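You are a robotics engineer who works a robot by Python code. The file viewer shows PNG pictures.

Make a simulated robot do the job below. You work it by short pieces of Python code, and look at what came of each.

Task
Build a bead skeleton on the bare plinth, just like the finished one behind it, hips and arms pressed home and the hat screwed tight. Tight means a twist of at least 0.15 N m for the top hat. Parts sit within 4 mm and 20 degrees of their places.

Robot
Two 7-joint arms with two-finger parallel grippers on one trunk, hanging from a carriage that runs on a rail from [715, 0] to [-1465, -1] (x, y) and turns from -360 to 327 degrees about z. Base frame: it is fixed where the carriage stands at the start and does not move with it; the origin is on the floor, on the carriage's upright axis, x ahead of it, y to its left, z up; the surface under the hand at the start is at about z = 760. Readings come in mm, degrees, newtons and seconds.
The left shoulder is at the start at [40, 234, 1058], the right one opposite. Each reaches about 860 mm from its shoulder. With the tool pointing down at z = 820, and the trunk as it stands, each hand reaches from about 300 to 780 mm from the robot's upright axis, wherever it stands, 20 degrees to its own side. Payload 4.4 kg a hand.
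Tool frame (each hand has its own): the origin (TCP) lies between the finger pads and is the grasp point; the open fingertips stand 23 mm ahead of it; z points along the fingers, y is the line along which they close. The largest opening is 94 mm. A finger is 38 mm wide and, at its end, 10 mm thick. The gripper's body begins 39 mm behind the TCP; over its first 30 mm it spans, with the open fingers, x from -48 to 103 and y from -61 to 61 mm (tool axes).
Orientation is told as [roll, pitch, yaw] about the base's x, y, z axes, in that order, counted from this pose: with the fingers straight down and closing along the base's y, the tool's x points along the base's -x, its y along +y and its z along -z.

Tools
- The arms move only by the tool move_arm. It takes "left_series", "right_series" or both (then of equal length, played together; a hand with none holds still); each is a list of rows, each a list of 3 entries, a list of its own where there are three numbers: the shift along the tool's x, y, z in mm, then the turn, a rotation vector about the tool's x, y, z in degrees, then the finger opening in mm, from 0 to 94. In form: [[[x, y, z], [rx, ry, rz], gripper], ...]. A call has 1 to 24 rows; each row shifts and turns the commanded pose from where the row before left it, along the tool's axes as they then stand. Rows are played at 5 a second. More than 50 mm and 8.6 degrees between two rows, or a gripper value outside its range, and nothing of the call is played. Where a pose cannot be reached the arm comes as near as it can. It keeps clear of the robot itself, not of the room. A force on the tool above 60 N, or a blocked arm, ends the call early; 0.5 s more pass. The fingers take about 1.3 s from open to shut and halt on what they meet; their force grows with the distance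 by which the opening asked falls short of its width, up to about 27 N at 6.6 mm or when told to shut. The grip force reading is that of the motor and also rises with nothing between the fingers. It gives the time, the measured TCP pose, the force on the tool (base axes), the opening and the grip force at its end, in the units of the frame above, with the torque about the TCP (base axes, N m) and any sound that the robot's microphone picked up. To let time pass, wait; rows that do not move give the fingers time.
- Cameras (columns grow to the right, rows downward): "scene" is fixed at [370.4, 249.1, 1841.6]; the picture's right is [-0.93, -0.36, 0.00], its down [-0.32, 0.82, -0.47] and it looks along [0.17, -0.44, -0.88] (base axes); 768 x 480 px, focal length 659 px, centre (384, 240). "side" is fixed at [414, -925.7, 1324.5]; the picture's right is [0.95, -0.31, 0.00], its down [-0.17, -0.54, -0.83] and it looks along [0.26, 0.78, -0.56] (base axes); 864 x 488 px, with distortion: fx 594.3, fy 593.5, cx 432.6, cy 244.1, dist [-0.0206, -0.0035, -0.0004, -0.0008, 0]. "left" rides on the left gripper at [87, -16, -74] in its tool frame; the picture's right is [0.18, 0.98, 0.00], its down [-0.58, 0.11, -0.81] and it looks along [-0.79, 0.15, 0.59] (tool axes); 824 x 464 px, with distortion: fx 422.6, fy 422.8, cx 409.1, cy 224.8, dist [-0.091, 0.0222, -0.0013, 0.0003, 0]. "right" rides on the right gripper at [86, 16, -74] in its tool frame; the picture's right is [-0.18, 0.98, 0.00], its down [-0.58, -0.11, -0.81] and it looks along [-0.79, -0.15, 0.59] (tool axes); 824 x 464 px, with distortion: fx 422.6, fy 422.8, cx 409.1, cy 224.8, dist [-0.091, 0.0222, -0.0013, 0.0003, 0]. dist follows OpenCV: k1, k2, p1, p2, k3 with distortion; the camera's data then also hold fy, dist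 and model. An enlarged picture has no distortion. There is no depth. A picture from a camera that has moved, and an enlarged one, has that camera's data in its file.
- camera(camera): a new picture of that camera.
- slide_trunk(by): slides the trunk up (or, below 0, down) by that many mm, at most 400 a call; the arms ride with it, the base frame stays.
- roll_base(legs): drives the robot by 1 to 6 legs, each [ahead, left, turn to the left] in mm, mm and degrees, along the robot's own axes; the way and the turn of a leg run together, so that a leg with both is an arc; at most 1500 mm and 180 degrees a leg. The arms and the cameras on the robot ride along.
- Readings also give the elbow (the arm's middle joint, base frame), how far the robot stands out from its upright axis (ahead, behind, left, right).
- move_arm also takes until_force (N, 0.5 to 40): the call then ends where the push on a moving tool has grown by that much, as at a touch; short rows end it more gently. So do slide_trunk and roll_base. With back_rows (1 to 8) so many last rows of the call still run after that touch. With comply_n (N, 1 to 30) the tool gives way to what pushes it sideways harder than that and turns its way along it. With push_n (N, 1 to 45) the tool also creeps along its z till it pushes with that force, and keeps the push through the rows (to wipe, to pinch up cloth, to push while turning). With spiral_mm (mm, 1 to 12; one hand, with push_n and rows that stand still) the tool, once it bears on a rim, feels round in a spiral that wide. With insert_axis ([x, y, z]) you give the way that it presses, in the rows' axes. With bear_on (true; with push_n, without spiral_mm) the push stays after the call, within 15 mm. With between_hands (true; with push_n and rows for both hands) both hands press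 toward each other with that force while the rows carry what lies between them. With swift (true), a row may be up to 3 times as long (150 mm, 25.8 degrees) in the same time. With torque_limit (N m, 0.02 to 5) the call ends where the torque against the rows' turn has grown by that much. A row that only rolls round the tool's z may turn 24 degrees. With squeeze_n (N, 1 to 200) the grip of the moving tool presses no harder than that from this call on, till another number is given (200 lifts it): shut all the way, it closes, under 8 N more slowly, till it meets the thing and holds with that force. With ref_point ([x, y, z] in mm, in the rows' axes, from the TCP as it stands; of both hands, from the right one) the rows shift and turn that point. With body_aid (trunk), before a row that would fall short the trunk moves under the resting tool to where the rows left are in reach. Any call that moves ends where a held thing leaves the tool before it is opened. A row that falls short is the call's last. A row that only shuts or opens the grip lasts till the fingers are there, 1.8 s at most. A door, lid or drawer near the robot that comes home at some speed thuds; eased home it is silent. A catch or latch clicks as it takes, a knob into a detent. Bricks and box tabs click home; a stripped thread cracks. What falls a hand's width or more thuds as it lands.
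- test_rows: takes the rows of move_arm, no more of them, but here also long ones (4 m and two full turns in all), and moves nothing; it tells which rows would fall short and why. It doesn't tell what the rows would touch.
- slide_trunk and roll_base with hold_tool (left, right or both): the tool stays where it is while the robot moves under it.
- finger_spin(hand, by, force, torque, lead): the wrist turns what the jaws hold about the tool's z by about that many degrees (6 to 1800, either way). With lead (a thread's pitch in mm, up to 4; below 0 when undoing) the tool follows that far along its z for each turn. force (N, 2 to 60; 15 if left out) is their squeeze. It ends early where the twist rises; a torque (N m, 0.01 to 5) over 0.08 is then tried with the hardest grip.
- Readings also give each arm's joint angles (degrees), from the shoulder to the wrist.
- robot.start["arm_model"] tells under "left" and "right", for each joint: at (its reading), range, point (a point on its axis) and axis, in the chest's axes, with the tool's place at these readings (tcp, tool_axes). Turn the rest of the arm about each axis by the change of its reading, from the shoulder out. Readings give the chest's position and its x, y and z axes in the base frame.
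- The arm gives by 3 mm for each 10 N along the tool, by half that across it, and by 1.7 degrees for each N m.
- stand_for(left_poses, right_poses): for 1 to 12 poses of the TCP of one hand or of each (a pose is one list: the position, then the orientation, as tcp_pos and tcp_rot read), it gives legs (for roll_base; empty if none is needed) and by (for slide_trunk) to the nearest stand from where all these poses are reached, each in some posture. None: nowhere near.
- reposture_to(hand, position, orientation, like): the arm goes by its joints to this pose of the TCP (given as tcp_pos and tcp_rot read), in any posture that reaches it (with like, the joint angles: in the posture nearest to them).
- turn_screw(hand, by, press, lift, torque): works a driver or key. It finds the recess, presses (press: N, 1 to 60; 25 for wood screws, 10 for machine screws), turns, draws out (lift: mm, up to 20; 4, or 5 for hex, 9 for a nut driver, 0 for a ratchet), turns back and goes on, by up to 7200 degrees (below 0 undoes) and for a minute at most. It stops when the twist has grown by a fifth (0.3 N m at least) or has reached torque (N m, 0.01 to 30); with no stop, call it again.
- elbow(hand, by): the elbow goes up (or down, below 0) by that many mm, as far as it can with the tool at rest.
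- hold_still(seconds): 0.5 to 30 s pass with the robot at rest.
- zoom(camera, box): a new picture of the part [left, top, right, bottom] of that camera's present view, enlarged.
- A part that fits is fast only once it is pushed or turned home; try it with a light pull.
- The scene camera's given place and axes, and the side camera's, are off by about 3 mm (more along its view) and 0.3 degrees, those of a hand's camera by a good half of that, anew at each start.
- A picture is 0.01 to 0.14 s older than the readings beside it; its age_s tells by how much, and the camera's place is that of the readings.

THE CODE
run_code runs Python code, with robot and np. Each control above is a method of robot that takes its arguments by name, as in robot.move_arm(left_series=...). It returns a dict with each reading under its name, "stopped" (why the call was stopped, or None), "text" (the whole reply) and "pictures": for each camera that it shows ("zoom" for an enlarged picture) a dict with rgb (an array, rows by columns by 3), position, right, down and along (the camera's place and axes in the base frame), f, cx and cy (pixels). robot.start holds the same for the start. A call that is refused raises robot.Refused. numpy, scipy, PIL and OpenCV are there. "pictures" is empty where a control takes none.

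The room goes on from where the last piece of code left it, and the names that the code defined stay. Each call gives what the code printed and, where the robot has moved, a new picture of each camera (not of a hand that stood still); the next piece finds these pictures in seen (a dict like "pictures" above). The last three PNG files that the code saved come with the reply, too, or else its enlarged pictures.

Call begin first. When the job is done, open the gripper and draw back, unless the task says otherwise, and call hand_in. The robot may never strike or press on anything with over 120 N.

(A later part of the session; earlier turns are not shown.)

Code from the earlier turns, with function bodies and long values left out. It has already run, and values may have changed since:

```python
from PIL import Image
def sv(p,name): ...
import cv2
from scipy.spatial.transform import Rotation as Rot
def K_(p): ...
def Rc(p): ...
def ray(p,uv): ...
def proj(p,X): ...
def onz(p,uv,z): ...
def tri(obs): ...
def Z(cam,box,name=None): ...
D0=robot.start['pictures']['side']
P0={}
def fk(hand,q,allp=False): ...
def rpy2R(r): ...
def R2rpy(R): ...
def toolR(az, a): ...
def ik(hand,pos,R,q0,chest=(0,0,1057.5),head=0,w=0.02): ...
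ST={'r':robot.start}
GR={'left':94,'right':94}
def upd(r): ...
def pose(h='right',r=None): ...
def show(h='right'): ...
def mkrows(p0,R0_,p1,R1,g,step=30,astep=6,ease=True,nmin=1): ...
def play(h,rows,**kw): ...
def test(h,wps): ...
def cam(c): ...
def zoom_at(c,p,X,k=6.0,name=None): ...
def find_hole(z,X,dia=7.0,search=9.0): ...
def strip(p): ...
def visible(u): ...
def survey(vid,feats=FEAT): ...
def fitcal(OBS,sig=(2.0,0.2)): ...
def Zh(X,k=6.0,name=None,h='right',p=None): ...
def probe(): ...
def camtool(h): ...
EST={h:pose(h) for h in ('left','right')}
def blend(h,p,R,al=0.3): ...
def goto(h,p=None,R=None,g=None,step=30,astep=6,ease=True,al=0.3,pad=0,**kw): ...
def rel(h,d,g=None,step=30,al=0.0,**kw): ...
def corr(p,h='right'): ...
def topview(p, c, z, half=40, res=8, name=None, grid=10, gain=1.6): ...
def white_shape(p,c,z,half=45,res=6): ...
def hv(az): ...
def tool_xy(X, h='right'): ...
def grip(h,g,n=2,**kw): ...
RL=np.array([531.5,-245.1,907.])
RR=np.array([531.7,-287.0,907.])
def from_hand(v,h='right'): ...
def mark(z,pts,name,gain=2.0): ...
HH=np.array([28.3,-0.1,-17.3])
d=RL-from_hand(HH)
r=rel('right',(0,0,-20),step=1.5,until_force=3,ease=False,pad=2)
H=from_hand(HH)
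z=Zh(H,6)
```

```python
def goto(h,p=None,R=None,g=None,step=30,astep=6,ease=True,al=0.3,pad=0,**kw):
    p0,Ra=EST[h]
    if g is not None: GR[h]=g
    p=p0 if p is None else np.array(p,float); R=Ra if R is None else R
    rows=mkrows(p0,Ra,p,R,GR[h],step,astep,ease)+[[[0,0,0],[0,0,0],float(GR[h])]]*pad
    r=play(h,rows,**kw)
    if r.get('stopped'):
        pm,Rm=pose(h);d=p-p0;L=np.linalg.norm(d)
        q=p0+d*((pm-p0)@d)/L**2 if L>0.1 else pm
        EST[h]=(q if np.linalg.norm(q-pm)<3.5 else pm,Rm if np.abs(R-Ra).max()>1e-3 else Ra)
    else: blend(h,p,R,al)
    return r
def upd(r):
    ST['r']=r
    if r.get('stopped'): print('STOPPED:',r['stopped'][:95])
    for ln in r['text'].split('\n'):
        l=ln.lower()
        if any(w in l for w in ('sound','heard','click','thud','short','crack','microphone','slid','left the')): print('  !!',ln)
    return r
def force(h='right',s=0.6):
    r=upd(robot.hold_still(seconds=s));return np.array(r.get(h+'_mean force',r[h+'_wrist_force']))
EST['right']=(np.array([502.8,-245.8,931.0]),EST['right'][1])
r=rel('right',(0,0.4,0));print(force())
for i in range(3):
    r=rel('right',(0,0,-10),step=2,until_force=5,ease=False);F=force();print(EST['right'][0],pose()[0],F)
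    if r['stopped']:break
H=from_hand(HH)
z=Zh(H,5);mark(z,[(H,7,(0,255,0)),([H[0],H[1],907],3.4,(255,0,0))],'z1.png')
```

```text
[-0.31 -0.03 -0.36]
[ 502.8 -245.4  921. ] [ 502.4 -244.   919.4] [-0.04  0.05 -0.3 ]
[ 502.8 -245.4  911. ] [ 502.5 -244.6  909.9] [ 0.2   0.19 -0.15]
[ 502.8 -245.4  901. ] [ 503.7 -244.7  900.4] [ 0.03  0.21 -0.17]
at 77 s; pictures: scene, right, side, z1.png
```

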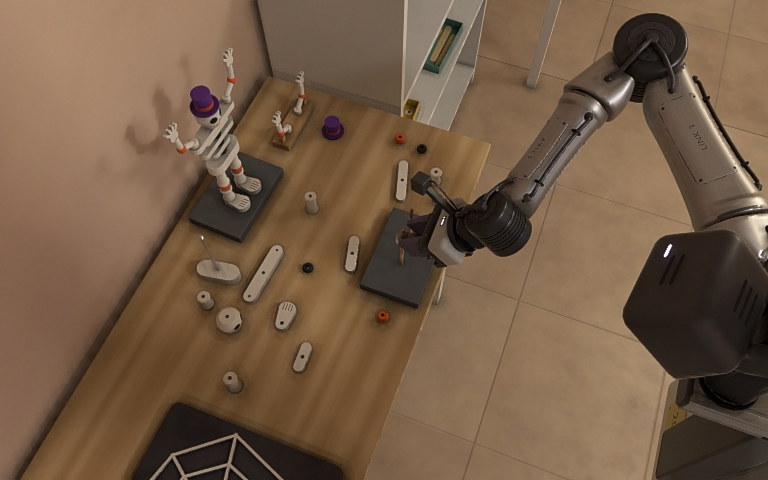

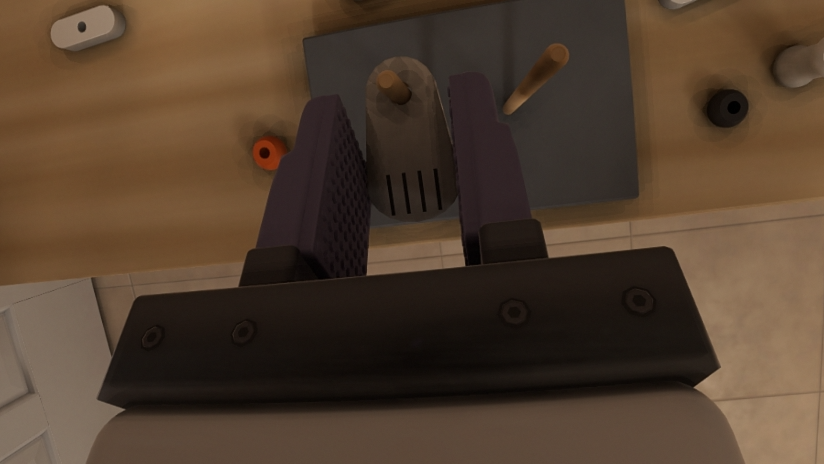

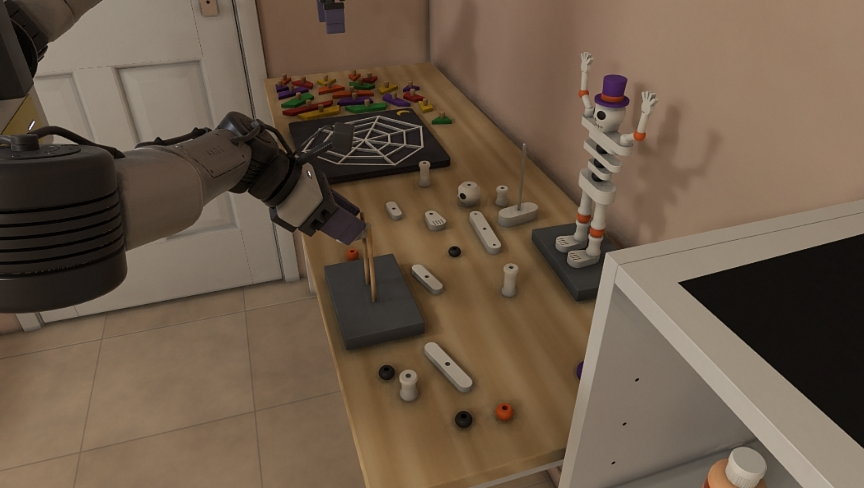

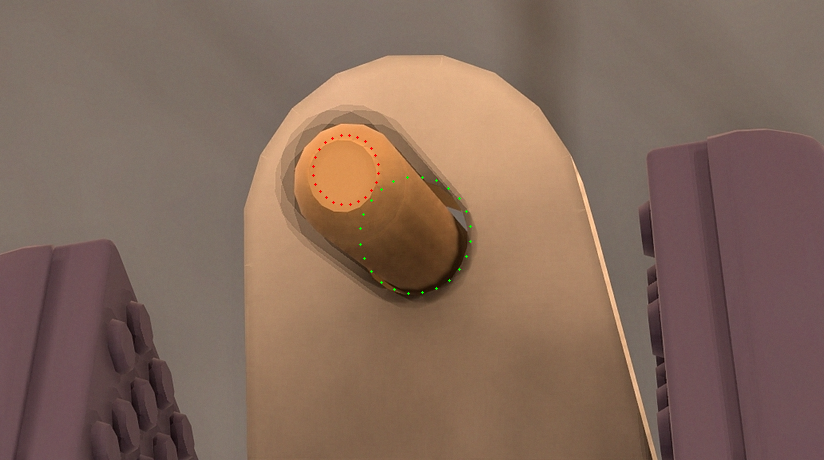

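```python
def slide(zseat,h='right',chunk=20,uf=5,over=4,maxstop=3):
    ns=0
    while True:
        zc=EST[h][0][2]
        if zc>zseat+8.5:
            r=rel(h,(0,0,-min(chunk,zc-zseat-8)),step=3,until_force=uf,ease=False);last=False
        else:
            r=rel(h,(0,0,zseat-over-zc),step=1.2,until_force=uf-1.5,ease=False);last=True
        st=r['stopped'];F=force(h);print('  z',EST[h][0],pose(h)[0],F)
        if last and (not st or EST[h][0][2]<zseat+2.5): return bool(st)
        if np.hypot(F[0],F[1])>0.8: rel(h,np.r_[np.clip(F[:2]*0.2,-0.7,0.7),0])
        if st:
            ns+=1
            if ns>=maxstop: print('  gave up');return None
print(slide(813))
H=from_hand(HH)
zoom_at('side',D0,H,6,'z2.png')
```

```text
z [ 502.8 -245.4  881. ] [ 502.1 -244.2  882.8] [-0.02  0.07 -0.18]
  z [ 502.8 -245.4  861. ] [ 502.5 -244.6  862.8] [ 0.21 -0.32 -0.14]
  z [ 502.8 -245.4  841. ] [ 502.9 -244.9  842.1] [1.98 0.54 1.13]
STOPPED: stopped in row 6 (right hand): the force on the tool changed by as much as was asked; the comma
  z [ 503.2  -245.29  829.5 ] [ 502.8 -244.4  829.6] [-0.37  0.39  0.  ]
  z [ 503.2  -245.29  821.  ] [ 502.2 -245.2  822.7] [-0.23  0.07  0.27]
STOPPED: stopped in row 6 (right hand): the force on the tool changed by as much as was asked; the comma
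  z [ 503.2  -245.29  817.7 ] [ 502.9 -243.9  817.7] [-0.65 -0.14  0.03]
STOPPED: stopped in row 4 (right hand): the force on the tool changed by as much as was asked; the comma
  z [ 503.2  -245.29  815.6 ] [ 501.9 -244.3  815.6] [0.11 0.11 0.64]
  gave up
None
at 93 s; pictures: scene, right, side, z2.png
```

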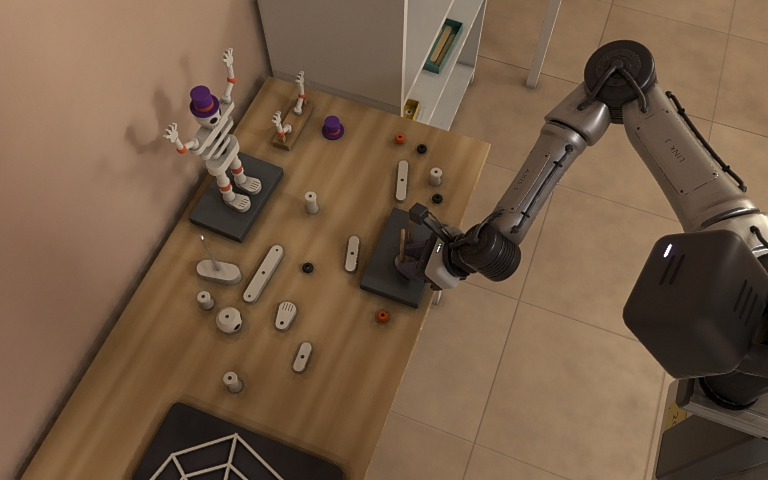

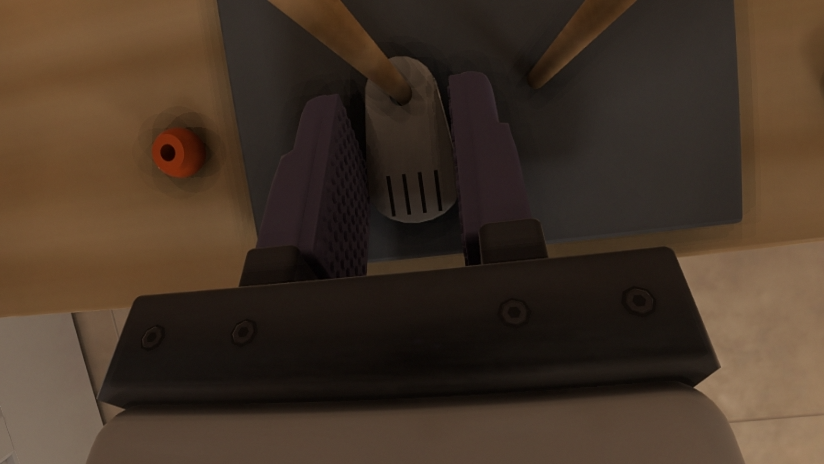

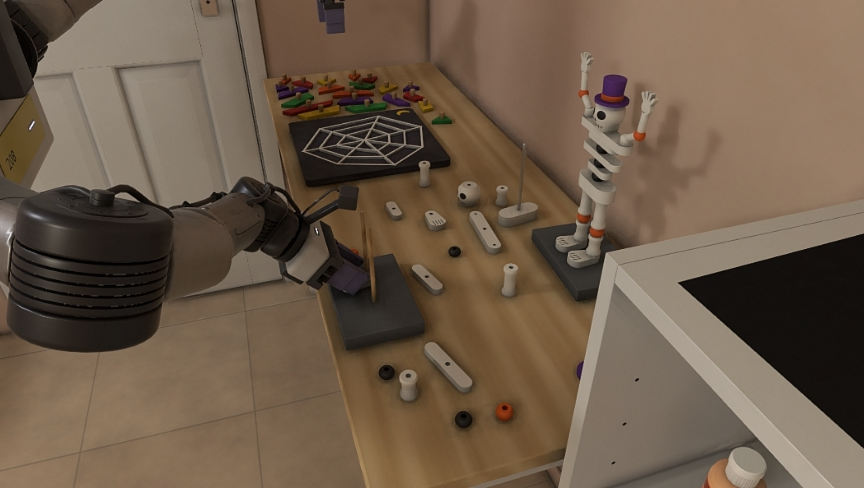

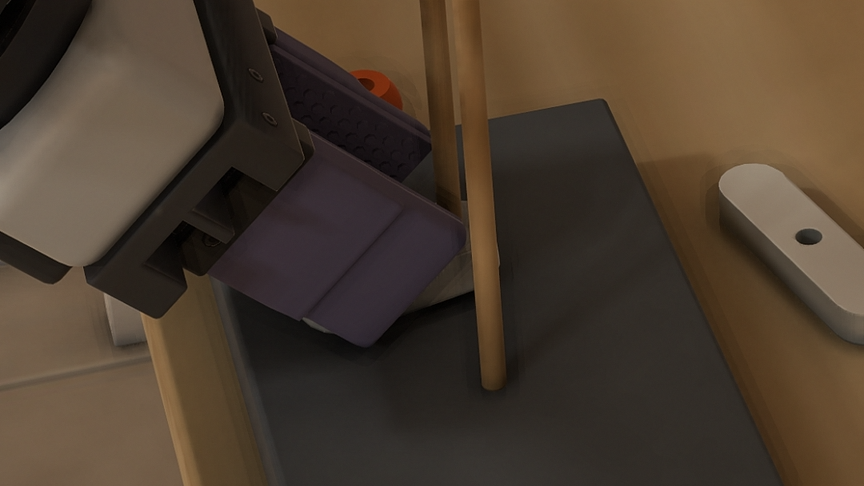

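```python
r=grip('right',38,3);show()
r=rel('right',(0,0,20),step=6,until_force=5)
r=rel('right',(-15,0,30),step=10)
r=rel('right',(0,0,100),g=70,step=25,pad=2);show()
z=Zh([520,-260,795],2.5);topview(z,[520,-262,795],795,45,8,'z1.png')
zoom_at('side',D0,[525,-255,800],6,'z2.png')
```

```text
right t 94.2 pos [501.8, -244.3, 815.6] rot [-0.1, 45.0, 179.8] F [-0.5, -0.5, 0.6] T [0.02, 0.0, 0.04] gap 37.8 gf 0.0 q [95.5, 54.0, -121.5, 126.9, 25.8, -63.4, -82.6] elb [282.4, -522.3, 1066.0]
right t 98.5 pos [487.9, -242.5, 966.7] rot [-0.2, 45.1, 179.8] F [-0.1, 0.2, -0.1] T [0.0, 0.03, 0.0] gap 69.8 gf 0.1 q [113.6, 58.4, -114.1, 134.1, 50.3, -69.9, -94.3] elb [248.1, -539.5, 1141.5]
at 99 s; pictures: scene, right, side, z1.png, z2.png
```

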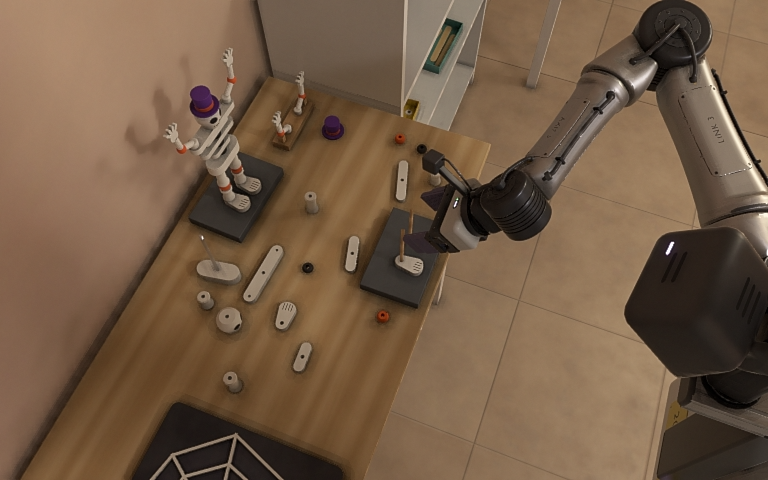

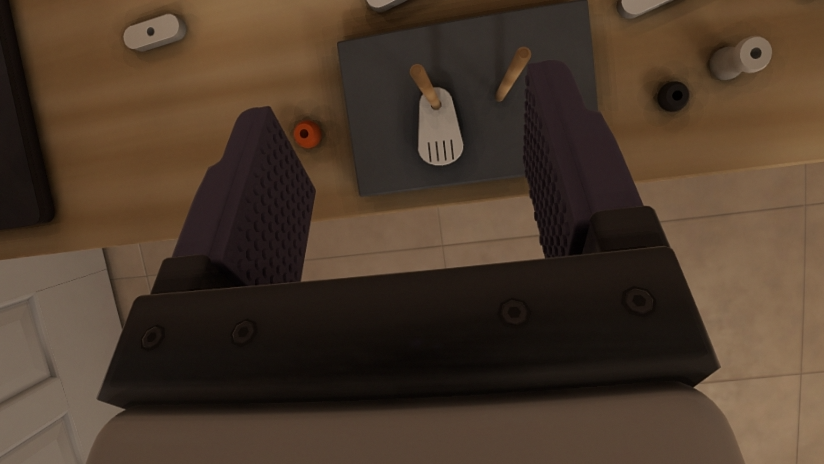

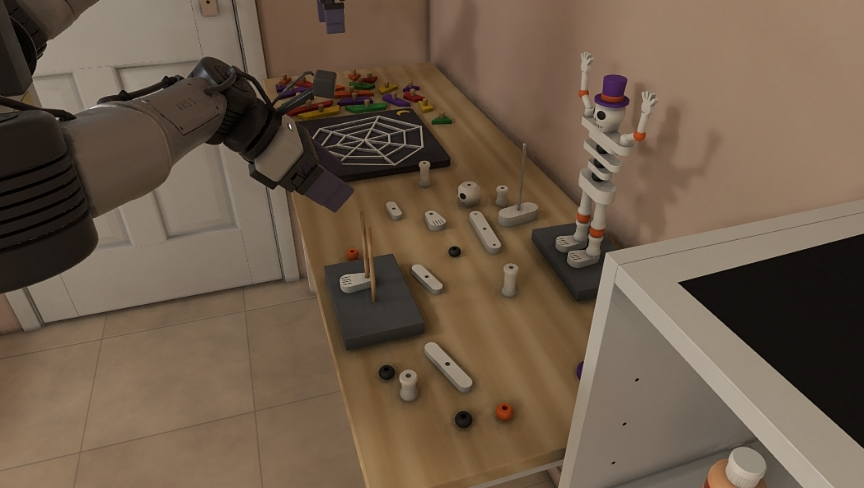

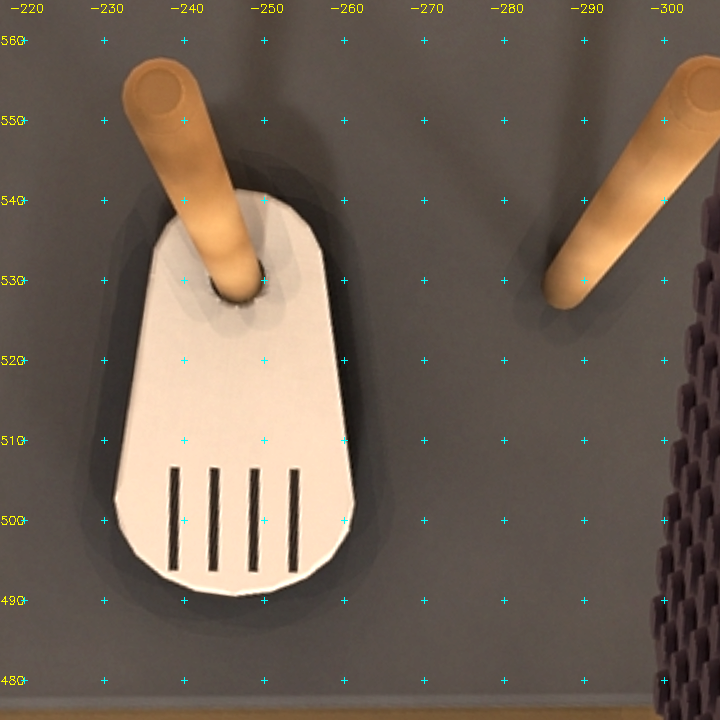

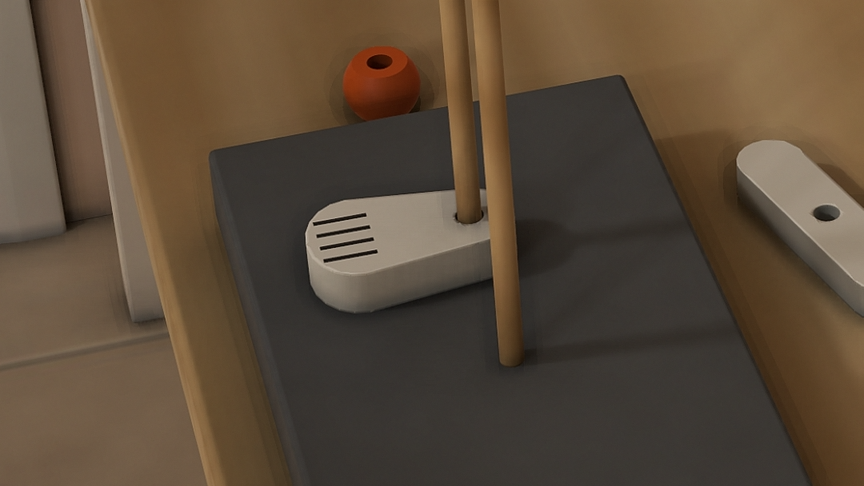

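```python
def boxpts(lo,hi,s=8):
    ax=[np.linspace(a,b,max(2,int(np.ceil((b-a)/s))+1)) for a,b in zip(lo,hi)]
    G=np.stack(np.meshgrid(*ax,indexing='ij'),-1).reshape(-1,3)
    return G[((G==np.array(lo))|(G==np.array(hi))).any(1)]
def cylpts(r,z0,z1,s=10):
    a=np.linspace(0,2*np.pi,24,endpoint=False)
    return np.concatenate([np.c_[r*np.cos(a),r*np.sin(a),np.full(24,z)] for z in np.linspace(z0,z1,int(abs(z1-z0)/s)+2)])
def handpts(h,g):
    sg=1 if h=='right' else -1
    P={'fing':np.concatenate([boxpts([-19,g/2,2],[19,g/2+10,23],5),boxpts([-19,g/2,-39],[19,g/2+14,2],5),boxpts([-19,-g/2-10,2],[19,-g/2,23],5),boxpts([-19,-g/2-14,-39],[19,-g/2,2],5)]),
       'body':np.concatenate([boxpts([-27,-max(48,g/2+14),-55],[27,max(48,g/2+14),-39]),boxpts([-30,-48,-105],[30,48,-55]),boxpts([-48,-25,-110],[-27,25,-52]),cylpts(44,-105,-135)]),
       'cam':np.concatenate([boxpts([80,sg*18-20,-106],[121,sg*18+20,-60]),np.linspace([40,0,-112],[90,sg*16,-95],8)])}
    return P
OB={'table':('b',[458,-570,700],[955,1100,760]),'wall':('b',[955,-1500,0],[1100,1500,2500]),'cab':('b',[645,-1300,0],[955,-570,1035]),
'plinth':('b',[477,-350,760],[586,-182,783]),'skel':('b',[527,-291,783],[536,-241,908]),'web':('b',[470,112,760],[790,430,776]),
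'mplinth':('b',[818,-362,760],[932,-185,783]),'model':('b',[835,-375,783],[900,-178,1082]),'stand':('b',[828,-535,760],[868,-408,862]),'hat':('c',[767,-486],21,796),
'spine':('c',[831,-118],4,908),'hips':('b',[790,-140,760],[872,-95,782]),'skull':('c',[767,-39],21,800),'shinA':('c',[825,-58],12,795),'thighA':('c',[710,55],12,809),
'thighB':('c',[731,-303],12,809),'shinB':('c',[535.5,-447],12,795),'blackA':('c',[687,-185],11,775),'blackB':('c',[517,-407],11,775),'blackC':('c',[584,-506],11,775),
'orangeA':('c',[527,-145],11,778),'orangeB':('c',[633,-512],11,778),'sh':('b',[742,-207,760],[770,-82,773]),'ribM':('b',[605,-275,760],[642,-202,771]),'ribS':('b',[612,-58,760],[640,0,771]),'ribL':('b',[570,-468,760],[618,-375,771]),'footB':('b',[670,-110,760],[705,-58,773])}
def sdist(o,X):
    if o[0]=='b':
        d=np.maximum(np.array(o[1])-X,X-np.array(o[2]))
    else:
        d=np.c_[np.hypot(X[:,0]-o[1][0],X[:,1]-o[1][1])-o[2],X[:,2]-o[3]]
    return np.linalg.norm(np.maximum(d,0),axis=1)+np.minimum(d.max(1),0)
def chest_now():
    r=ST['r'];return np.array(r['chest position']),r['robot x, y, heading'][2]
def clear(h,p,R,g,q0=None,chest=None,head=None,skip=(),n=5,pr=True):
    p=np.array(p,float)
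    if chest is None: chest,head=chest_now()
    q,e=ik(h,p,R,np.array(ST['r'][h+'_joint angles']) if q0 is None else q0,chest,head)
    C=Rot.from_euler('z',head,degrees=True).as_matrix();ps=[C@a+chest for a in fk(h,q,True)[2]]
    parts={k:(p+v@R.T,0) for k,v in handpts(h,g).items()}
    parts['wrist']=(ps[5][None],62);parts['fore']=(np.linspace(ps[5],ps[3],16),50);parts['elbow']=(ps[3][None],80);parts['upper']=(np.linspace(ps[3],ps[1],16),60)
    L=sorted((round(float(sdist(o,X).min()-rr)),k,on) for k,(X,rr) in parts.items() for on,o in OB.items() if on not in skip and not(k=='fing' and on=='table'))
    if pr: print('  q',q.round(0),'err',round(e,1),'elb',ps[3].round(0),L[:n])
    return q,e,L
def path_check(h,wps,g,skip=(),chest=None,head=None,q0=None,p0R0=None):
    q=np.array(ST['r'][h+'_joint angles']) if q0 is None else q0;p0,Ra=p0R0 or EST[h]
    for p,R in wps:
        p=np.array(p,float);rv=Rot.from_matrix(Ra.T@R).as_rotvec();n=int(max(np.linalg.norm(p-p0)/40,np.linalg.norm(rv)/0.2))+1;W={};em=0
        for s in np.linspace(0,1,n+1)[1:]:
            q,e,L=clear(h,p0+(p-p0)*s,Ra@Rot.from_rotvec(rv*s).as_matrix(),g,q,chest,head,skip,pr=False);em=max(em,e)
            for d,k,on in L[:6]: W[k+'-'+on]=min(W.get(k+'-'+on,999),d)
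        print(' ',p.round(0),'q',q.round(0),'err',round(em,1),sorted((v,k) for k,v in W.items())[:5]);p0,Ra=p,R
    return q
fB=P0['footB_hole'];t=fB-hv(100)*27
for ch in ([0,0,1058],[100,0,1058],[100,0,1160],[150,0,1200]):
    print(ch);path_check('right',[((t[0],t[1],970),toolR(100,45)),((t[0],t[1],791),toolR(100,45))],42,skip=('footB',),chest=np.array(ch,float),head=0)
```

```text
[0, 0, 1058]
  [688. -97. 970.] q [ 110.   11. -144.   46.    8.   73.  -98.] err 88.9 [(29, 'fing-skel'), (62, 'body-skel'), (65, 'wrist-model'), (77, 'fore-model'), (83, 'body-model')]
  [688. -97. 791.] q [  90.    8. -144.   36.    8.   68. -107.] err 0.0 [(17, 'fing-sh'), (18, 'fore-skel'), (19, 'body-blackA'), (26, 'body-sh'), (26, 'fing-ribS')]
[100, 0, 1058]
  [688. -97. 970.] q [ 122.   22. -143.   82.    4.   53.  -96.] err 60.5 [(29, 'fing-skel'), (62, 'body-skel'), (65, 'wrist-model'), (77, 'fore-model'), (83, 'body-model')]
  [688. -97. 791.] q [ 102.   21. -142.   77.    3.   43. -108.] err 0.0 [(17, 'fing-sh'), (19, 'body-blackA'), (26, 'body-sh'), (26, 'fing-ribS'), (34, 'body-table')]
[100, 0, 1160]
  [688. -97. 970.] q [ 111.   23. -141.   81.    0.   46. -101.] err 14.5 [(29, 'fing-skel'), (62, 'body-skel'), (65, 'wrist-model'), (77, 'fore-model'), (83, 'body-model')]
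  [688. -97. 791.] q [  88.   19. -138.   66.   -0.   43. -112.] err 0.0 [(17, 'fing-sh'), (19, 'body-blackA'), (26, 'body-sh'), (26, 'fing-ribS'), (34, 'body-table')]
[150, 0, 1200]
  [688. -97. 970.] q [ 110.   26. -142.   92.   -1.   36. -103.] err 37.6 [(29, 'fing-skel'), (62, 'body-skel'), (65, 'wrist-model'), (77, 'fore-model'), (83, 'body-model')]
  [688. -97. 791.] q [  85.   22. -138.   74.   -2.   34. -115.] err 0.0 [(17, 'fing-sh'), (19, 'body-blackA'), (26, 'body-sh'), (26, 'fing-ribS'), (34, 'body-table')]
at 99 s; pictures: none, as the robot has not moved
```

```python
def resync(hs=('left','right')):
    for h in hs: EST[h]=pose(h)
r=upd(robot.slide_trunk(by=100));r=upd(robot.roll_base(legs=[[70,0,0]]));resync();show();show('left');print(r['robot x, y, heading'],r['chest position'])
def jpath(h,q1,g,skip=()):
    q0=np.array(ST['r'][h+'_joint angles']);chest,head=chest_now();C=Rot.from_euler('z',head,degrees=True).as_matrix();W={};P=[]
    for s in np.linspace(0,1,13):
        q=q0+(q1-q0)*s;p,R=fk(h,q);p=C@p+chest;R=C@R;P.append(p)
        _,e,L=clear(h,p,R,g,q,chest,head,skip,pr=False)
        for d,k,on in L[:6]: W[k+'-'+on]=min(W.get(k+'-'+on,999),d)
    print('  jpath',sorted((v,k) for k,v in W.items())[:5],'mid',P[6].round(0),'zmin',min(p[2] for p in P).round(0))
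    return min(W.values())
def repose(h,p,R,q0,do=True,skip=(),minc=25):
    q,e,L=clear(h,p,R,GR[h],np.array(q0,float),skip=skip);c=jpath(h,q,GR[h],skip)
    if do and c>=minc and e<1:
        upd(robot.reposture_to(hand=h,position=[float(a) for a in p],orientation=R2rpy(R).tolist(),like=q.tolist()));blend(h,np.array(p,float),R,0.5);show(h);return True
    if do: raise RuntimeError('posture change not clear')
q=repose('right',(680,-97,1000),toolR(100,45),[110,22,-140,80,2,45,-100],do=False)
clear('right',(688,-97,791),toolR(100,45),42,np.array([110,22,-140,80,2,45,-100.]),skip=('footB',));
```

```text
right t 101.6 pos [559.8, -242.0, 1066.8] rot [0.0, 45.1, 179.7] F [-0.1, -0.2, -0.2] T [-0.01, 0.03, -0.03] gap 69.8 gf 0.0 q [115.3, 58.2, -115.3, 133.9, 51.0, -69.3, -94.3] elb [317.3, -540.9, 1240.4]
left t 101.6 pos [686.3, 423.6, 1104.6] rot [-0.1, -0.2, 0.1] F [0.1, 0.6, -0.1] T [0.02, 0.01, 0.0] gap 93.8 gf 0.0 q [115.4, 47.4, -117.5, 68.8, 108.7, -88.7, 17.2] elb [362.0, 491.1, 1263.8]
[68.7, 0.7, 0.1] [71.8, -0.1, 1159.4]
  q [ 112.   21. -141.   76.    1.   51.  -99.] err 0.0 elb [ 451. -352. 1272.] [(77, 'wrist', 'model'), (89, 'fore', 'model'), (91, 'body', 'model'), (111, 'fing', 'model'), (124, 'fing', 'spine')]
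  jpath [(77, 'wrist-model'), (89, 'fore-model'), (91, 'body-model'), (106, 'fing-model'), (124, 'fing-spine')] mid [ 688. -120. 1057.] zmin 1000.0
  q [  86.   16. -138.   56.    1.   49. -112.] err 0.0 elb [ 476. -315. 1111.] [(18, 'fing', 'sh'), (19, 'body', 'blackA'), (26, 'body', 'sh'), (26, 'fing', 'ribS'), (34, 'body', 'table')]
at 102 s; pictures: scene, right, left, side
```

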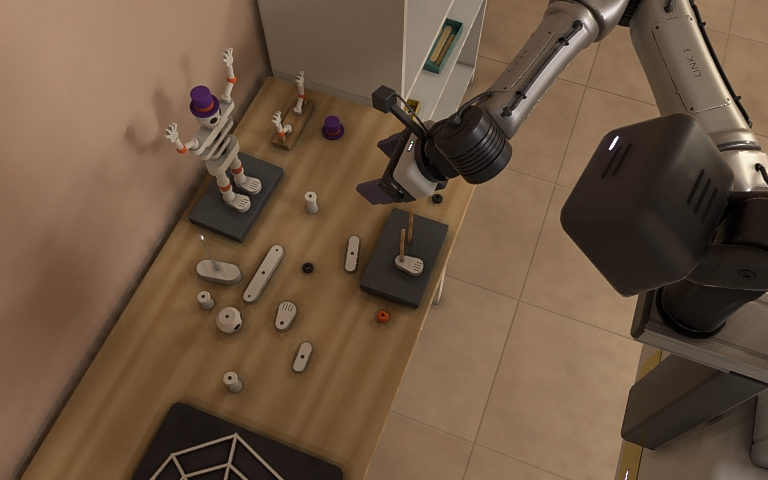

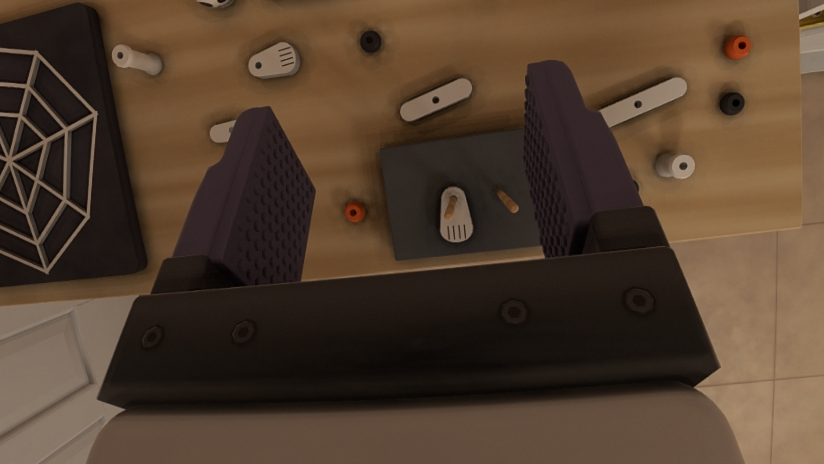

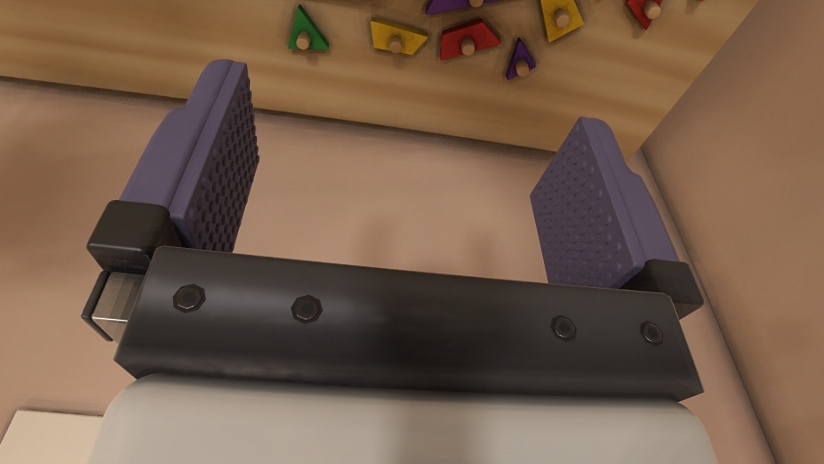

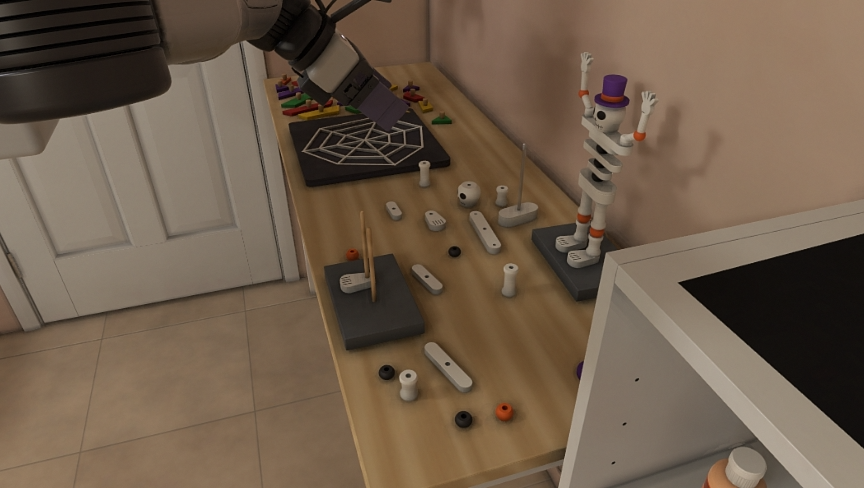

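```python
repose('right',(675,-97,1000),toolR(100,45),[112,21,-141,76,1,51,-99])
print(test('right',[((688,-97,880),toolR(100,45)),((688,-97,790),toolR(100,45))]))
r=goto('right',(688,-97,875),toolR(100,45),g=60,step=20,pad=2);show()
z=Zh(fB+[2,-12,0],3);b=find_hole(z,fB);hole=onz(z,b[1],773);print(hole,b[2])
topview(z,hole+[2,-12,0],773,40,8,'z1.png');print(white_shape(z,hole,773))
```

```text
q [ 113.   22. -141.   78.    1.   50.  -99.] err 0.0 elb [ 449. -355. 1274.] [(82, 'wrist', 'model'), (94, 'fore', 'model'), (96, 'body', 'model'), (116, 'fing', 'model'), (129, 'fing', 'spine')]
  jpath [(82, 'wrist-model'), (94, 'fore-model'), (96, 'body-model'), (109, 'fing-model'), (129, 'fing-spine')] mid [ 684. -120. 1057.] zmin 1000.0
right t 104.9 pos [675.0, -97.7, 999.5] rot [-0.1, 44.8, -79.9] F [-0.4, 1.1, 0.5] T [0.02, 0.0, -0.02] gap 69.8 gf 0.1 q [111.2, 23.1, -137.8, 77.4, -3.7, 50.8, -96.1] elb [449.6, -359.5, 1265.4]
every row is in reach
right t 106.9 pos [688.2, -95.7, 876.0] rot [-0.2, 44.9, -80.2] F [0.2, -0.2, -0.2] T [-0.01, -0.01, -0.03] gap 60.0 gf 0.1 q [91.8, 23.0, -126.7, 66.2, -16.5, 49.4, -96.8] elb [467.1, -355.7, 1151.2]
[685.12 -70.1  773.  ] 7.331745456672022
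(array([686.64, -85.83]), np.float64(95.40153537494929), (np.float64(-23.80074470806813), np.float64(26.62951810909405)), (np.float64(-14.862751063183234), np.float64(14.68548754991281)))
at 107 s; pictures: scene, right, side, z1.png
```

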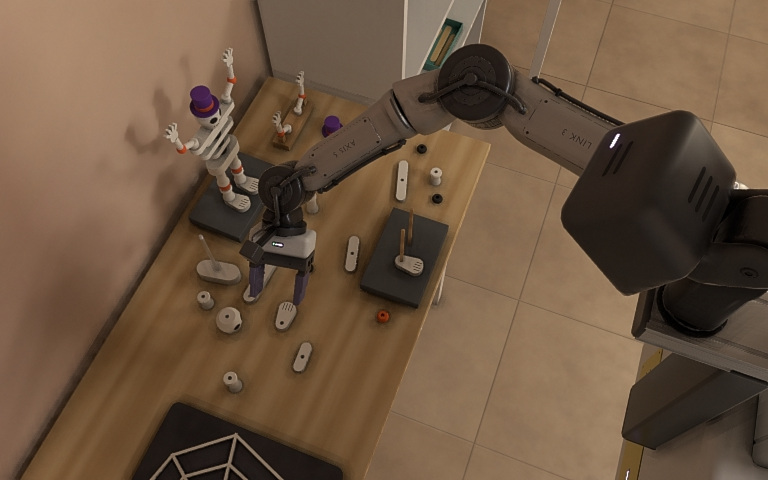

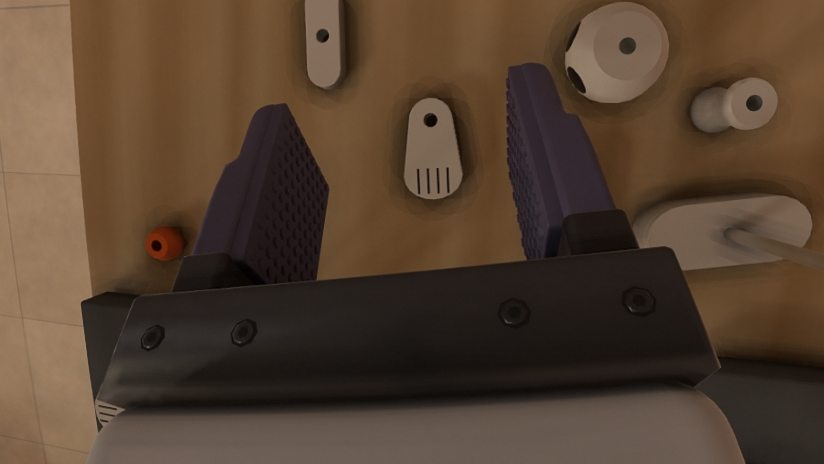

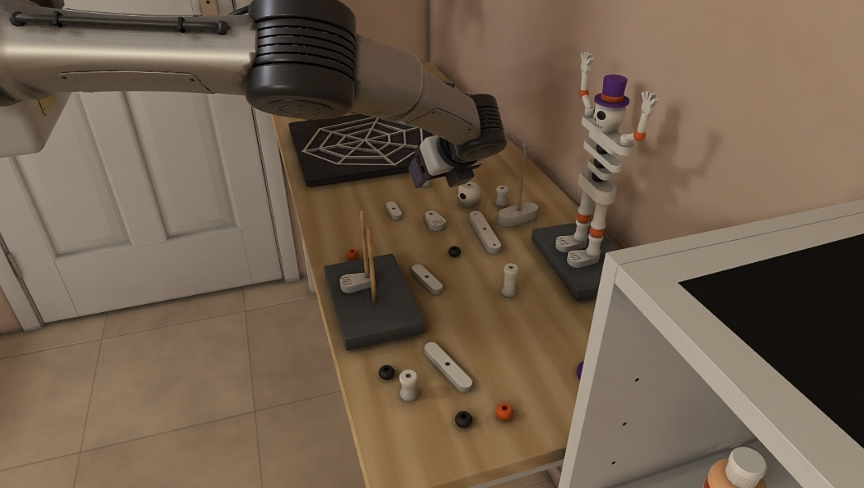

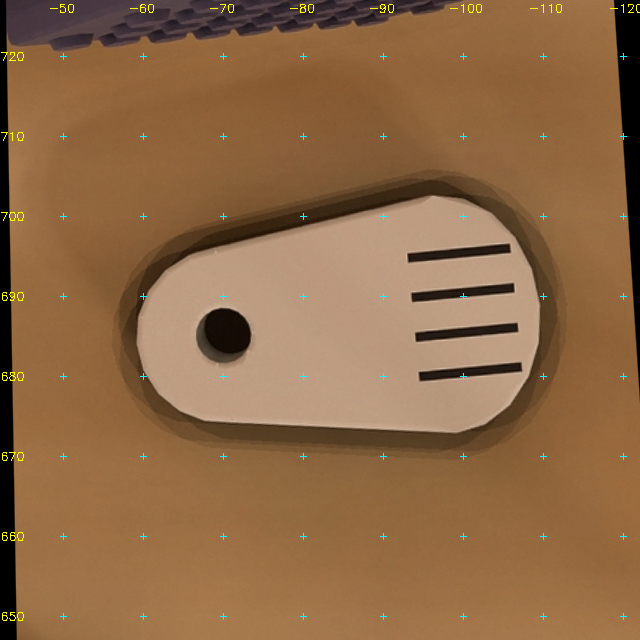

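```python
def see_hole(X,h='right',k=4,dia=7.0,search=9,name=None):
    z=Zh(X,k,name,h);b=find_hole(z,X,dia,search)
    if b is None: sv(z,'miss.png');raise RuntimeError('hole not seen')
    return onz(z,b[1],X[2]),b[2]
def pick(X,az,hh,g,zg,h='right',a=45,touch=True,pre=20,lat=0.0,finder=None,lift=30):
    finder=finder or (lambda X: see_hole(X,h)[0])
    X=np.array(X,float);t=X-hv(az)*hh-hv(az+90)*lat
    r=goto(h,(t[0],t[1],EST[h][0][2]),toolR(az,a),g=g,step=10)
    r=goto(h,(t[0],t[1],zg+pre),step=5,until_force=4,al=0.2)
    if r['stopped']: raise RuntimeError('stopped in descent')
    X=finder(X);v=tool_xy(X,h);print('  seen',X,v)
    d=hv(az)*(v[0]-hh)+hv(az+90)*(v[1]-lat)
    if np.linalg.norm(d)>5: raise RuntimeError('part is off')
    rel(h,d)
    if touch:
        r=rel(h,(0,0,zg+4-EST[h][0][2]),step=4,until_force=3)
        if r['stopped']: raise RuntimeError('stopped early')
        r=rel(h,(0,0,-9),step=1.0,until_force=2.5,ease=False);print('  touch at',EST[h][0][2],'expected',zg-1)
        if not r['stopped'] or abs(EST[h][0][2]-zg+1)>3.5: raise RuntimeError('odd touch')
        EST[h][0][2]=0.3*EST[h][0][2]+0.7*(zg-1)
        rel(h,(0,0,1))
    else:
        r=rel(h,(0,0,zg-EST[h][0][2]),step=3,until_force=3)
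        if r['stopped']: raise RuntimeError('stopped early')
    X=finder(X);v=tool_xy(X,h);print('  before grip',v)
    if abs(v[1]-lat)>0.6: rel(h,hv(az+90)*(v[1]-lat))
    grip(h,0);show(h)
    X=finder(X);v=tool_xy(X,h);print('  gripped',v)
    if lift: rel(h,(0,0,lift),step=8);show(h)
    return v
HH=pick(hole,95.4,29,42,790.5)
H=from_hand(HH);z=Zh(H-hv(95)*10,3);mark(z,[(H,7,(0,255,0))],'z1.png')
```

```text
seen [685.98 -70.96 773.  ] [ 28.07  -0.61 -37.6 ]
STOPPED: stopped in row 7 (right hand): the force on the tool changed by as much as was asked; the comma
  touch at 790.2 expected 789.5
  before grip [ 30.13   0.2  -17.71]
right t 116.9 pos [688.9, -99.7, 791.1] rot [0.3, 45.2, -84.7] F [0.0, 0.3, 0.5] T [-0.02, -0.01, 0.02] gap 28.7 gf 26.8 q [82.1, 21.2, -125.3, 59.4, -15.5, 44.7, -100.9] elb [467.4, -343.3, 1092.0]
  gripped [ 30.38   0.1  -17.71]
right t 118.2 pos [688.5, -100.2, 819.4] rot [0.3, 45.2, -84.7] F [0.4, -0.4, -0.4] T [-0.01, 0.01, -0.02] gap 28.7 gf 27.2 q [85.9, 22.8, -125.7, 63.9, -16.4, 44.1, -98.0] elb [463.0, -357.8, 1116.0]
at 118 s; pictures: scene, right, side, z1.png
```

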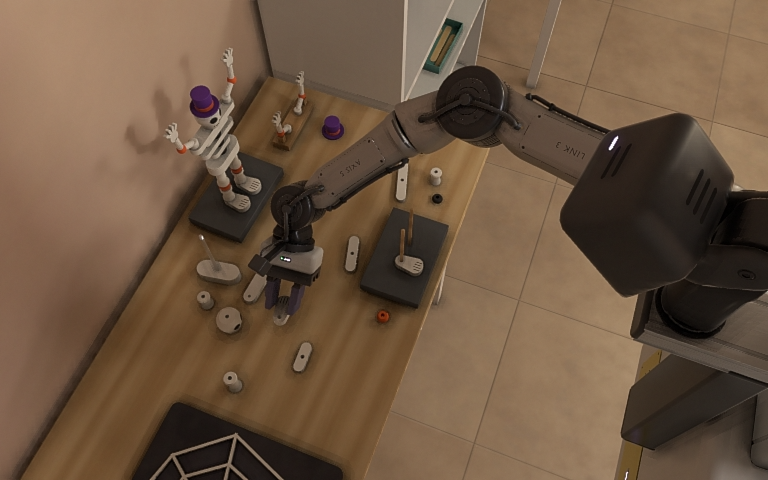

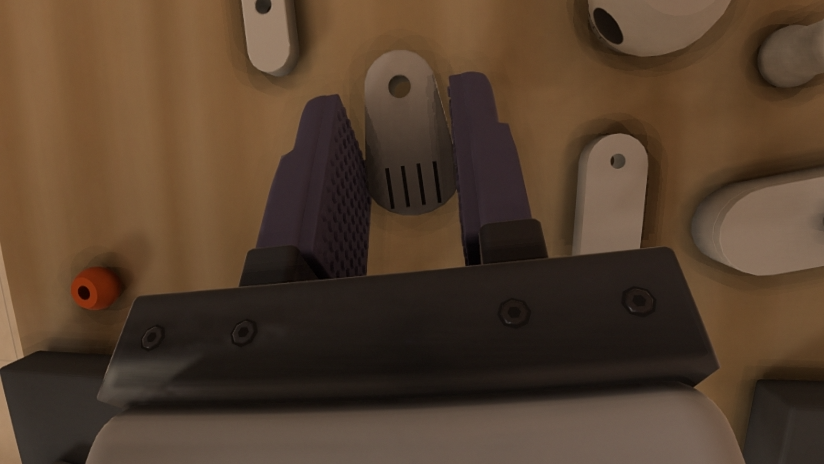

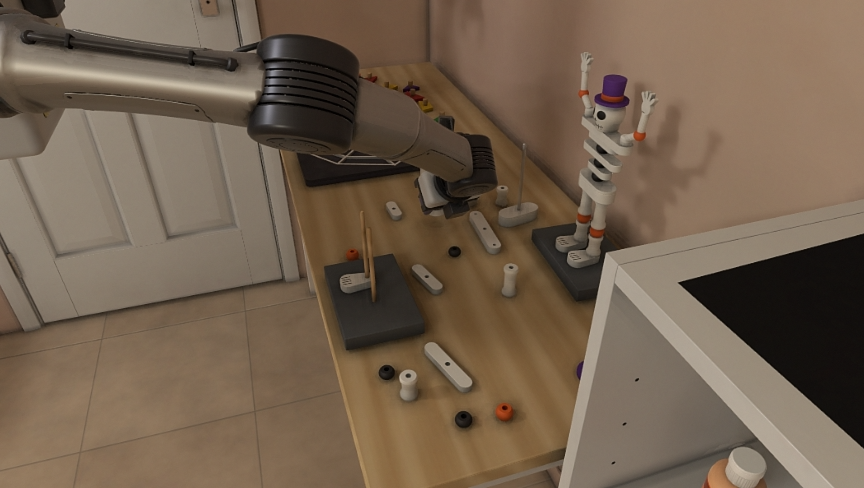

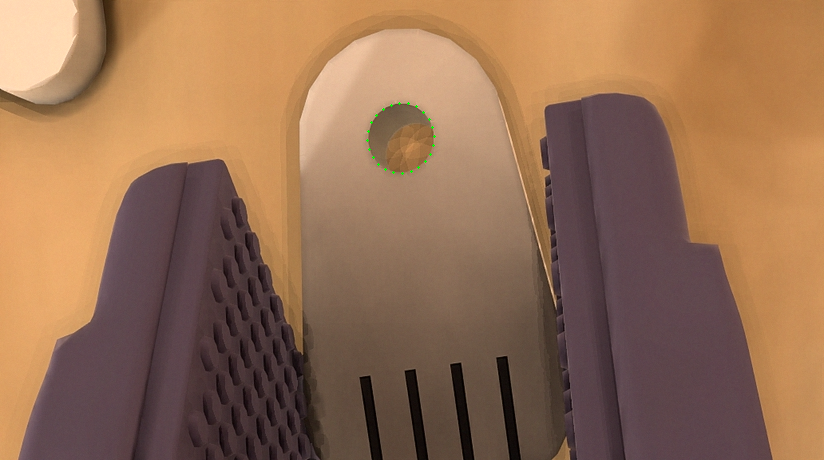

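```python
del OB['footB']
def find_circ(z,X,circs,search=3.5,res=12):
    # circs: (radius, dz, weight); edges of circles on one upright axis through X
    half=search+max(c[0] for c in circs)+2;score=None;a=np.linspace(0,2*np.pi,64,endpoint=False)
    for rad,dz,w in circs:
        im=cv2.GaussianBlur(topview(z,X,X[2]+dz,half,res).astype(np.float32),(0,0),1.2);n=im.shape[0]
        gx=cv2.Sobel(im,cv2.CV_32F,1,0,ksize=3)/8;gy=cv2.Sobel(im,cv2.CV_32F,0,1,ksize=3)/8
        m=int(search*res);jj,ii=np.meshgrid(np.arange(-m,m+1),np.arange(-m,m+1));S=np.zeros(jj.shape,np.float32)
        for t in a:
            px=(n/2-.5+jj+rad*res*np.cos(t)).astype(np.float32);py=(n/2-.5+ii+rad*res*np.sin(t)).astype(np.float32)
            u=cv2.remap(gx,px,py,cv2.INTER_LINEAR);v=cv2.remap(gy,px,py,cv2.INTER_LINEAR)
            rr=np.linalg.norm(u*np.cos(t)+v*np.sin(t),axis=2);tt=np.linalg.norm(-u*np.sin(t)+v*np.cos(t),axis=2)
            S+=np.clip(rr-tt,0,None)**0.5
        score=S*w if score is None else score+S*w
    i,j=np.unravel_index(np.argmax(score),score.shape)
    return np.array([X[0]-ii[i,j]/res,X[1]-jj[i,j]/res,X[2]]),float(score.max()/np.median(score))
TIP=[(1.75,0,1.0),(3.0,-2.0,1.0)]
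r=goto('right',(680,-100,1010),step=25)
repose('right',(590,-260,1020),toolR(0,45),[110,55,-115,130,45,-65,-94])
r=upd(robot.roll_base(legs=[[-70,0,0]]));resync();print(r['robot x, y, heading'],r['chest position'])
r=goto('right',(480,-287,975),toolR(0,45),step=20,al=0.5);r=goto('right',(480,-287,950),toolR(0,45),step=6,pad=2);show()
z=Zh(RR,5);T,sc=find_circ(z,RR,TIP);print(T,sc)
mark(z,[(T,3.5,(255,0,0)),(T-[0,0,2],6,(0,255,0))],'z1.png')
```

```text
q [ 109.   59. -117.  128.   45.  -64.  -96.] err 0.0 elb [ 324. -538. 1214.] [(100, 'fing', 'skel'), (115, 'body', 'skel'), (170, 'wrist', 'skel'), (182, 'fore', 'skel'), (207, 'fing', 'plinth')]
  jpath [(89, 'wrist-model'), (99, 'body-model'), (100, 'fing-skel'), (101, 'fore-model'), (115, 'body-skel')] mid [ 697. -131. 1061.] zmin 1009.0
Traceback (most recent call last):
  File "code31", line 20, in <module>
    repose('right',(590,-260,1020),toolR(0,45),[110,55,-115,130,45,-65,-94])
    ~~~~~~^^^^^^^^^^^^^^^^^^^^^^^^^^^^^^^^^^^^^^^^^^^^^^^^^^^^^^^^^^^^^^^^^^
  File "code28", line 16, in repose
    upd(robot.reposture_to(hand=h,position=[float(a) for a in p],orientation=R2rpy(R).tolist(),like=q.tolist()));blend(h,np.array(p,float),R,0.5);show(h);return True
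        ~~~~~~~~~~~~~~~~~~^^^^^^^^^^^^^^^^^^^^^^^^^^^^^^^^^^^^^^^^^^^^^^^^^^^^^^^^^^^^^^^^^^^^^^^^^^^^^^^^^^^^^
Refused: it found no way there; nothing moved
at 120 s; pictures: scene, right, side
```

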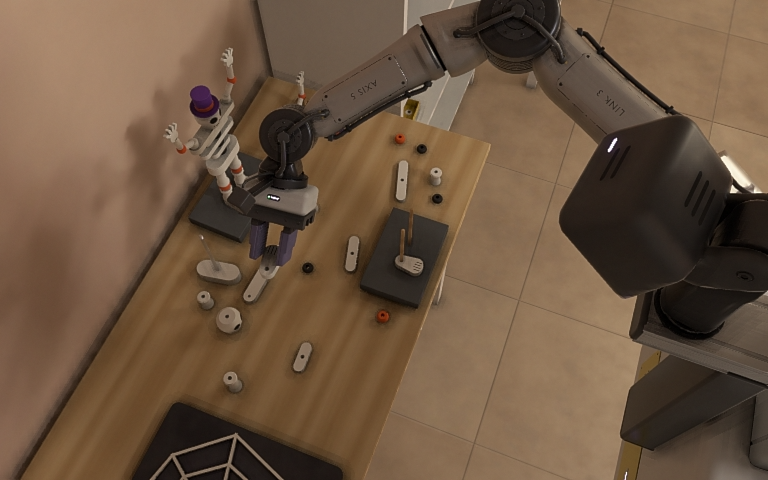

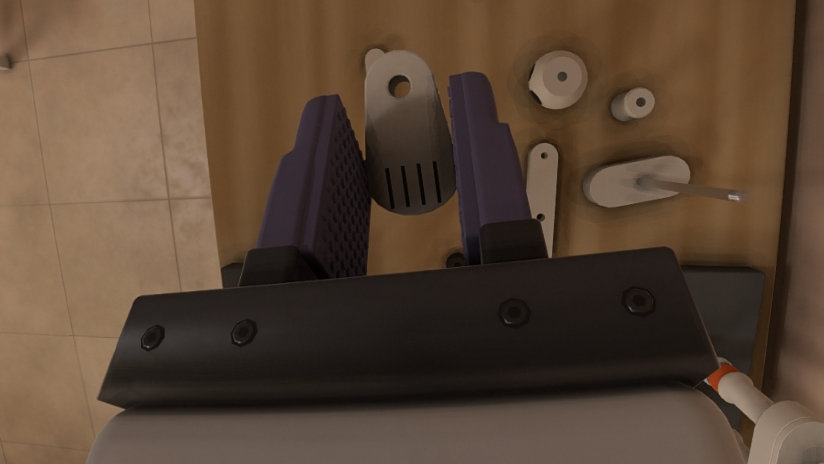

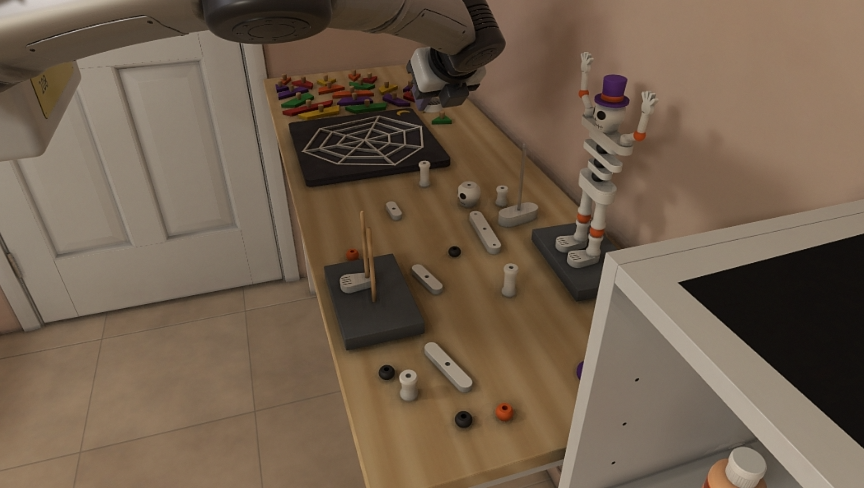

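```python
show()
wps=[((640,-170,1010),toolR(45,45)),((590,-260,1010),toolR(0,45)),((550,-287,950),toolR(0,45)),((570,-287,830),toolR(0,45))]
print(test('right',wps));path_check('right',wps[:2],30)
```

```text
right t 120.4 pos [679.3, -101.5, 1008.1] rot [0.4, 45.2, -84.7] F [-0.6, 0.3, 0.6] T [0.0, 0.01, 0.0] gap 28.7 gf 26.6 q [107.1, 29.2, -125.7, 79.5, -19.4, 48.7, -81.8] elb [439.5, -393.8, 1239.0]
every row is in reach
  [ 640. -170. 1010.] q [ 117.   45. -131.  111. -103.   21.   31.] err 0.1 [(116, 'wrist-model'), (117, 'body-skel'), (120, 'body-model'), (128, 'fore-model'), (139, 'fing-model')]
  [ 590. -260. 1010.] q [ 111.   58. -121.  128. -137.   62.   87.] err 0.0 [(92, 'fing-skel'), (105, 'body-skel'), (155, 'wrist-skel'), (161, 'cam-model'), (167, 'fore-skel')]
at 120 s; pictures: scene, side
```

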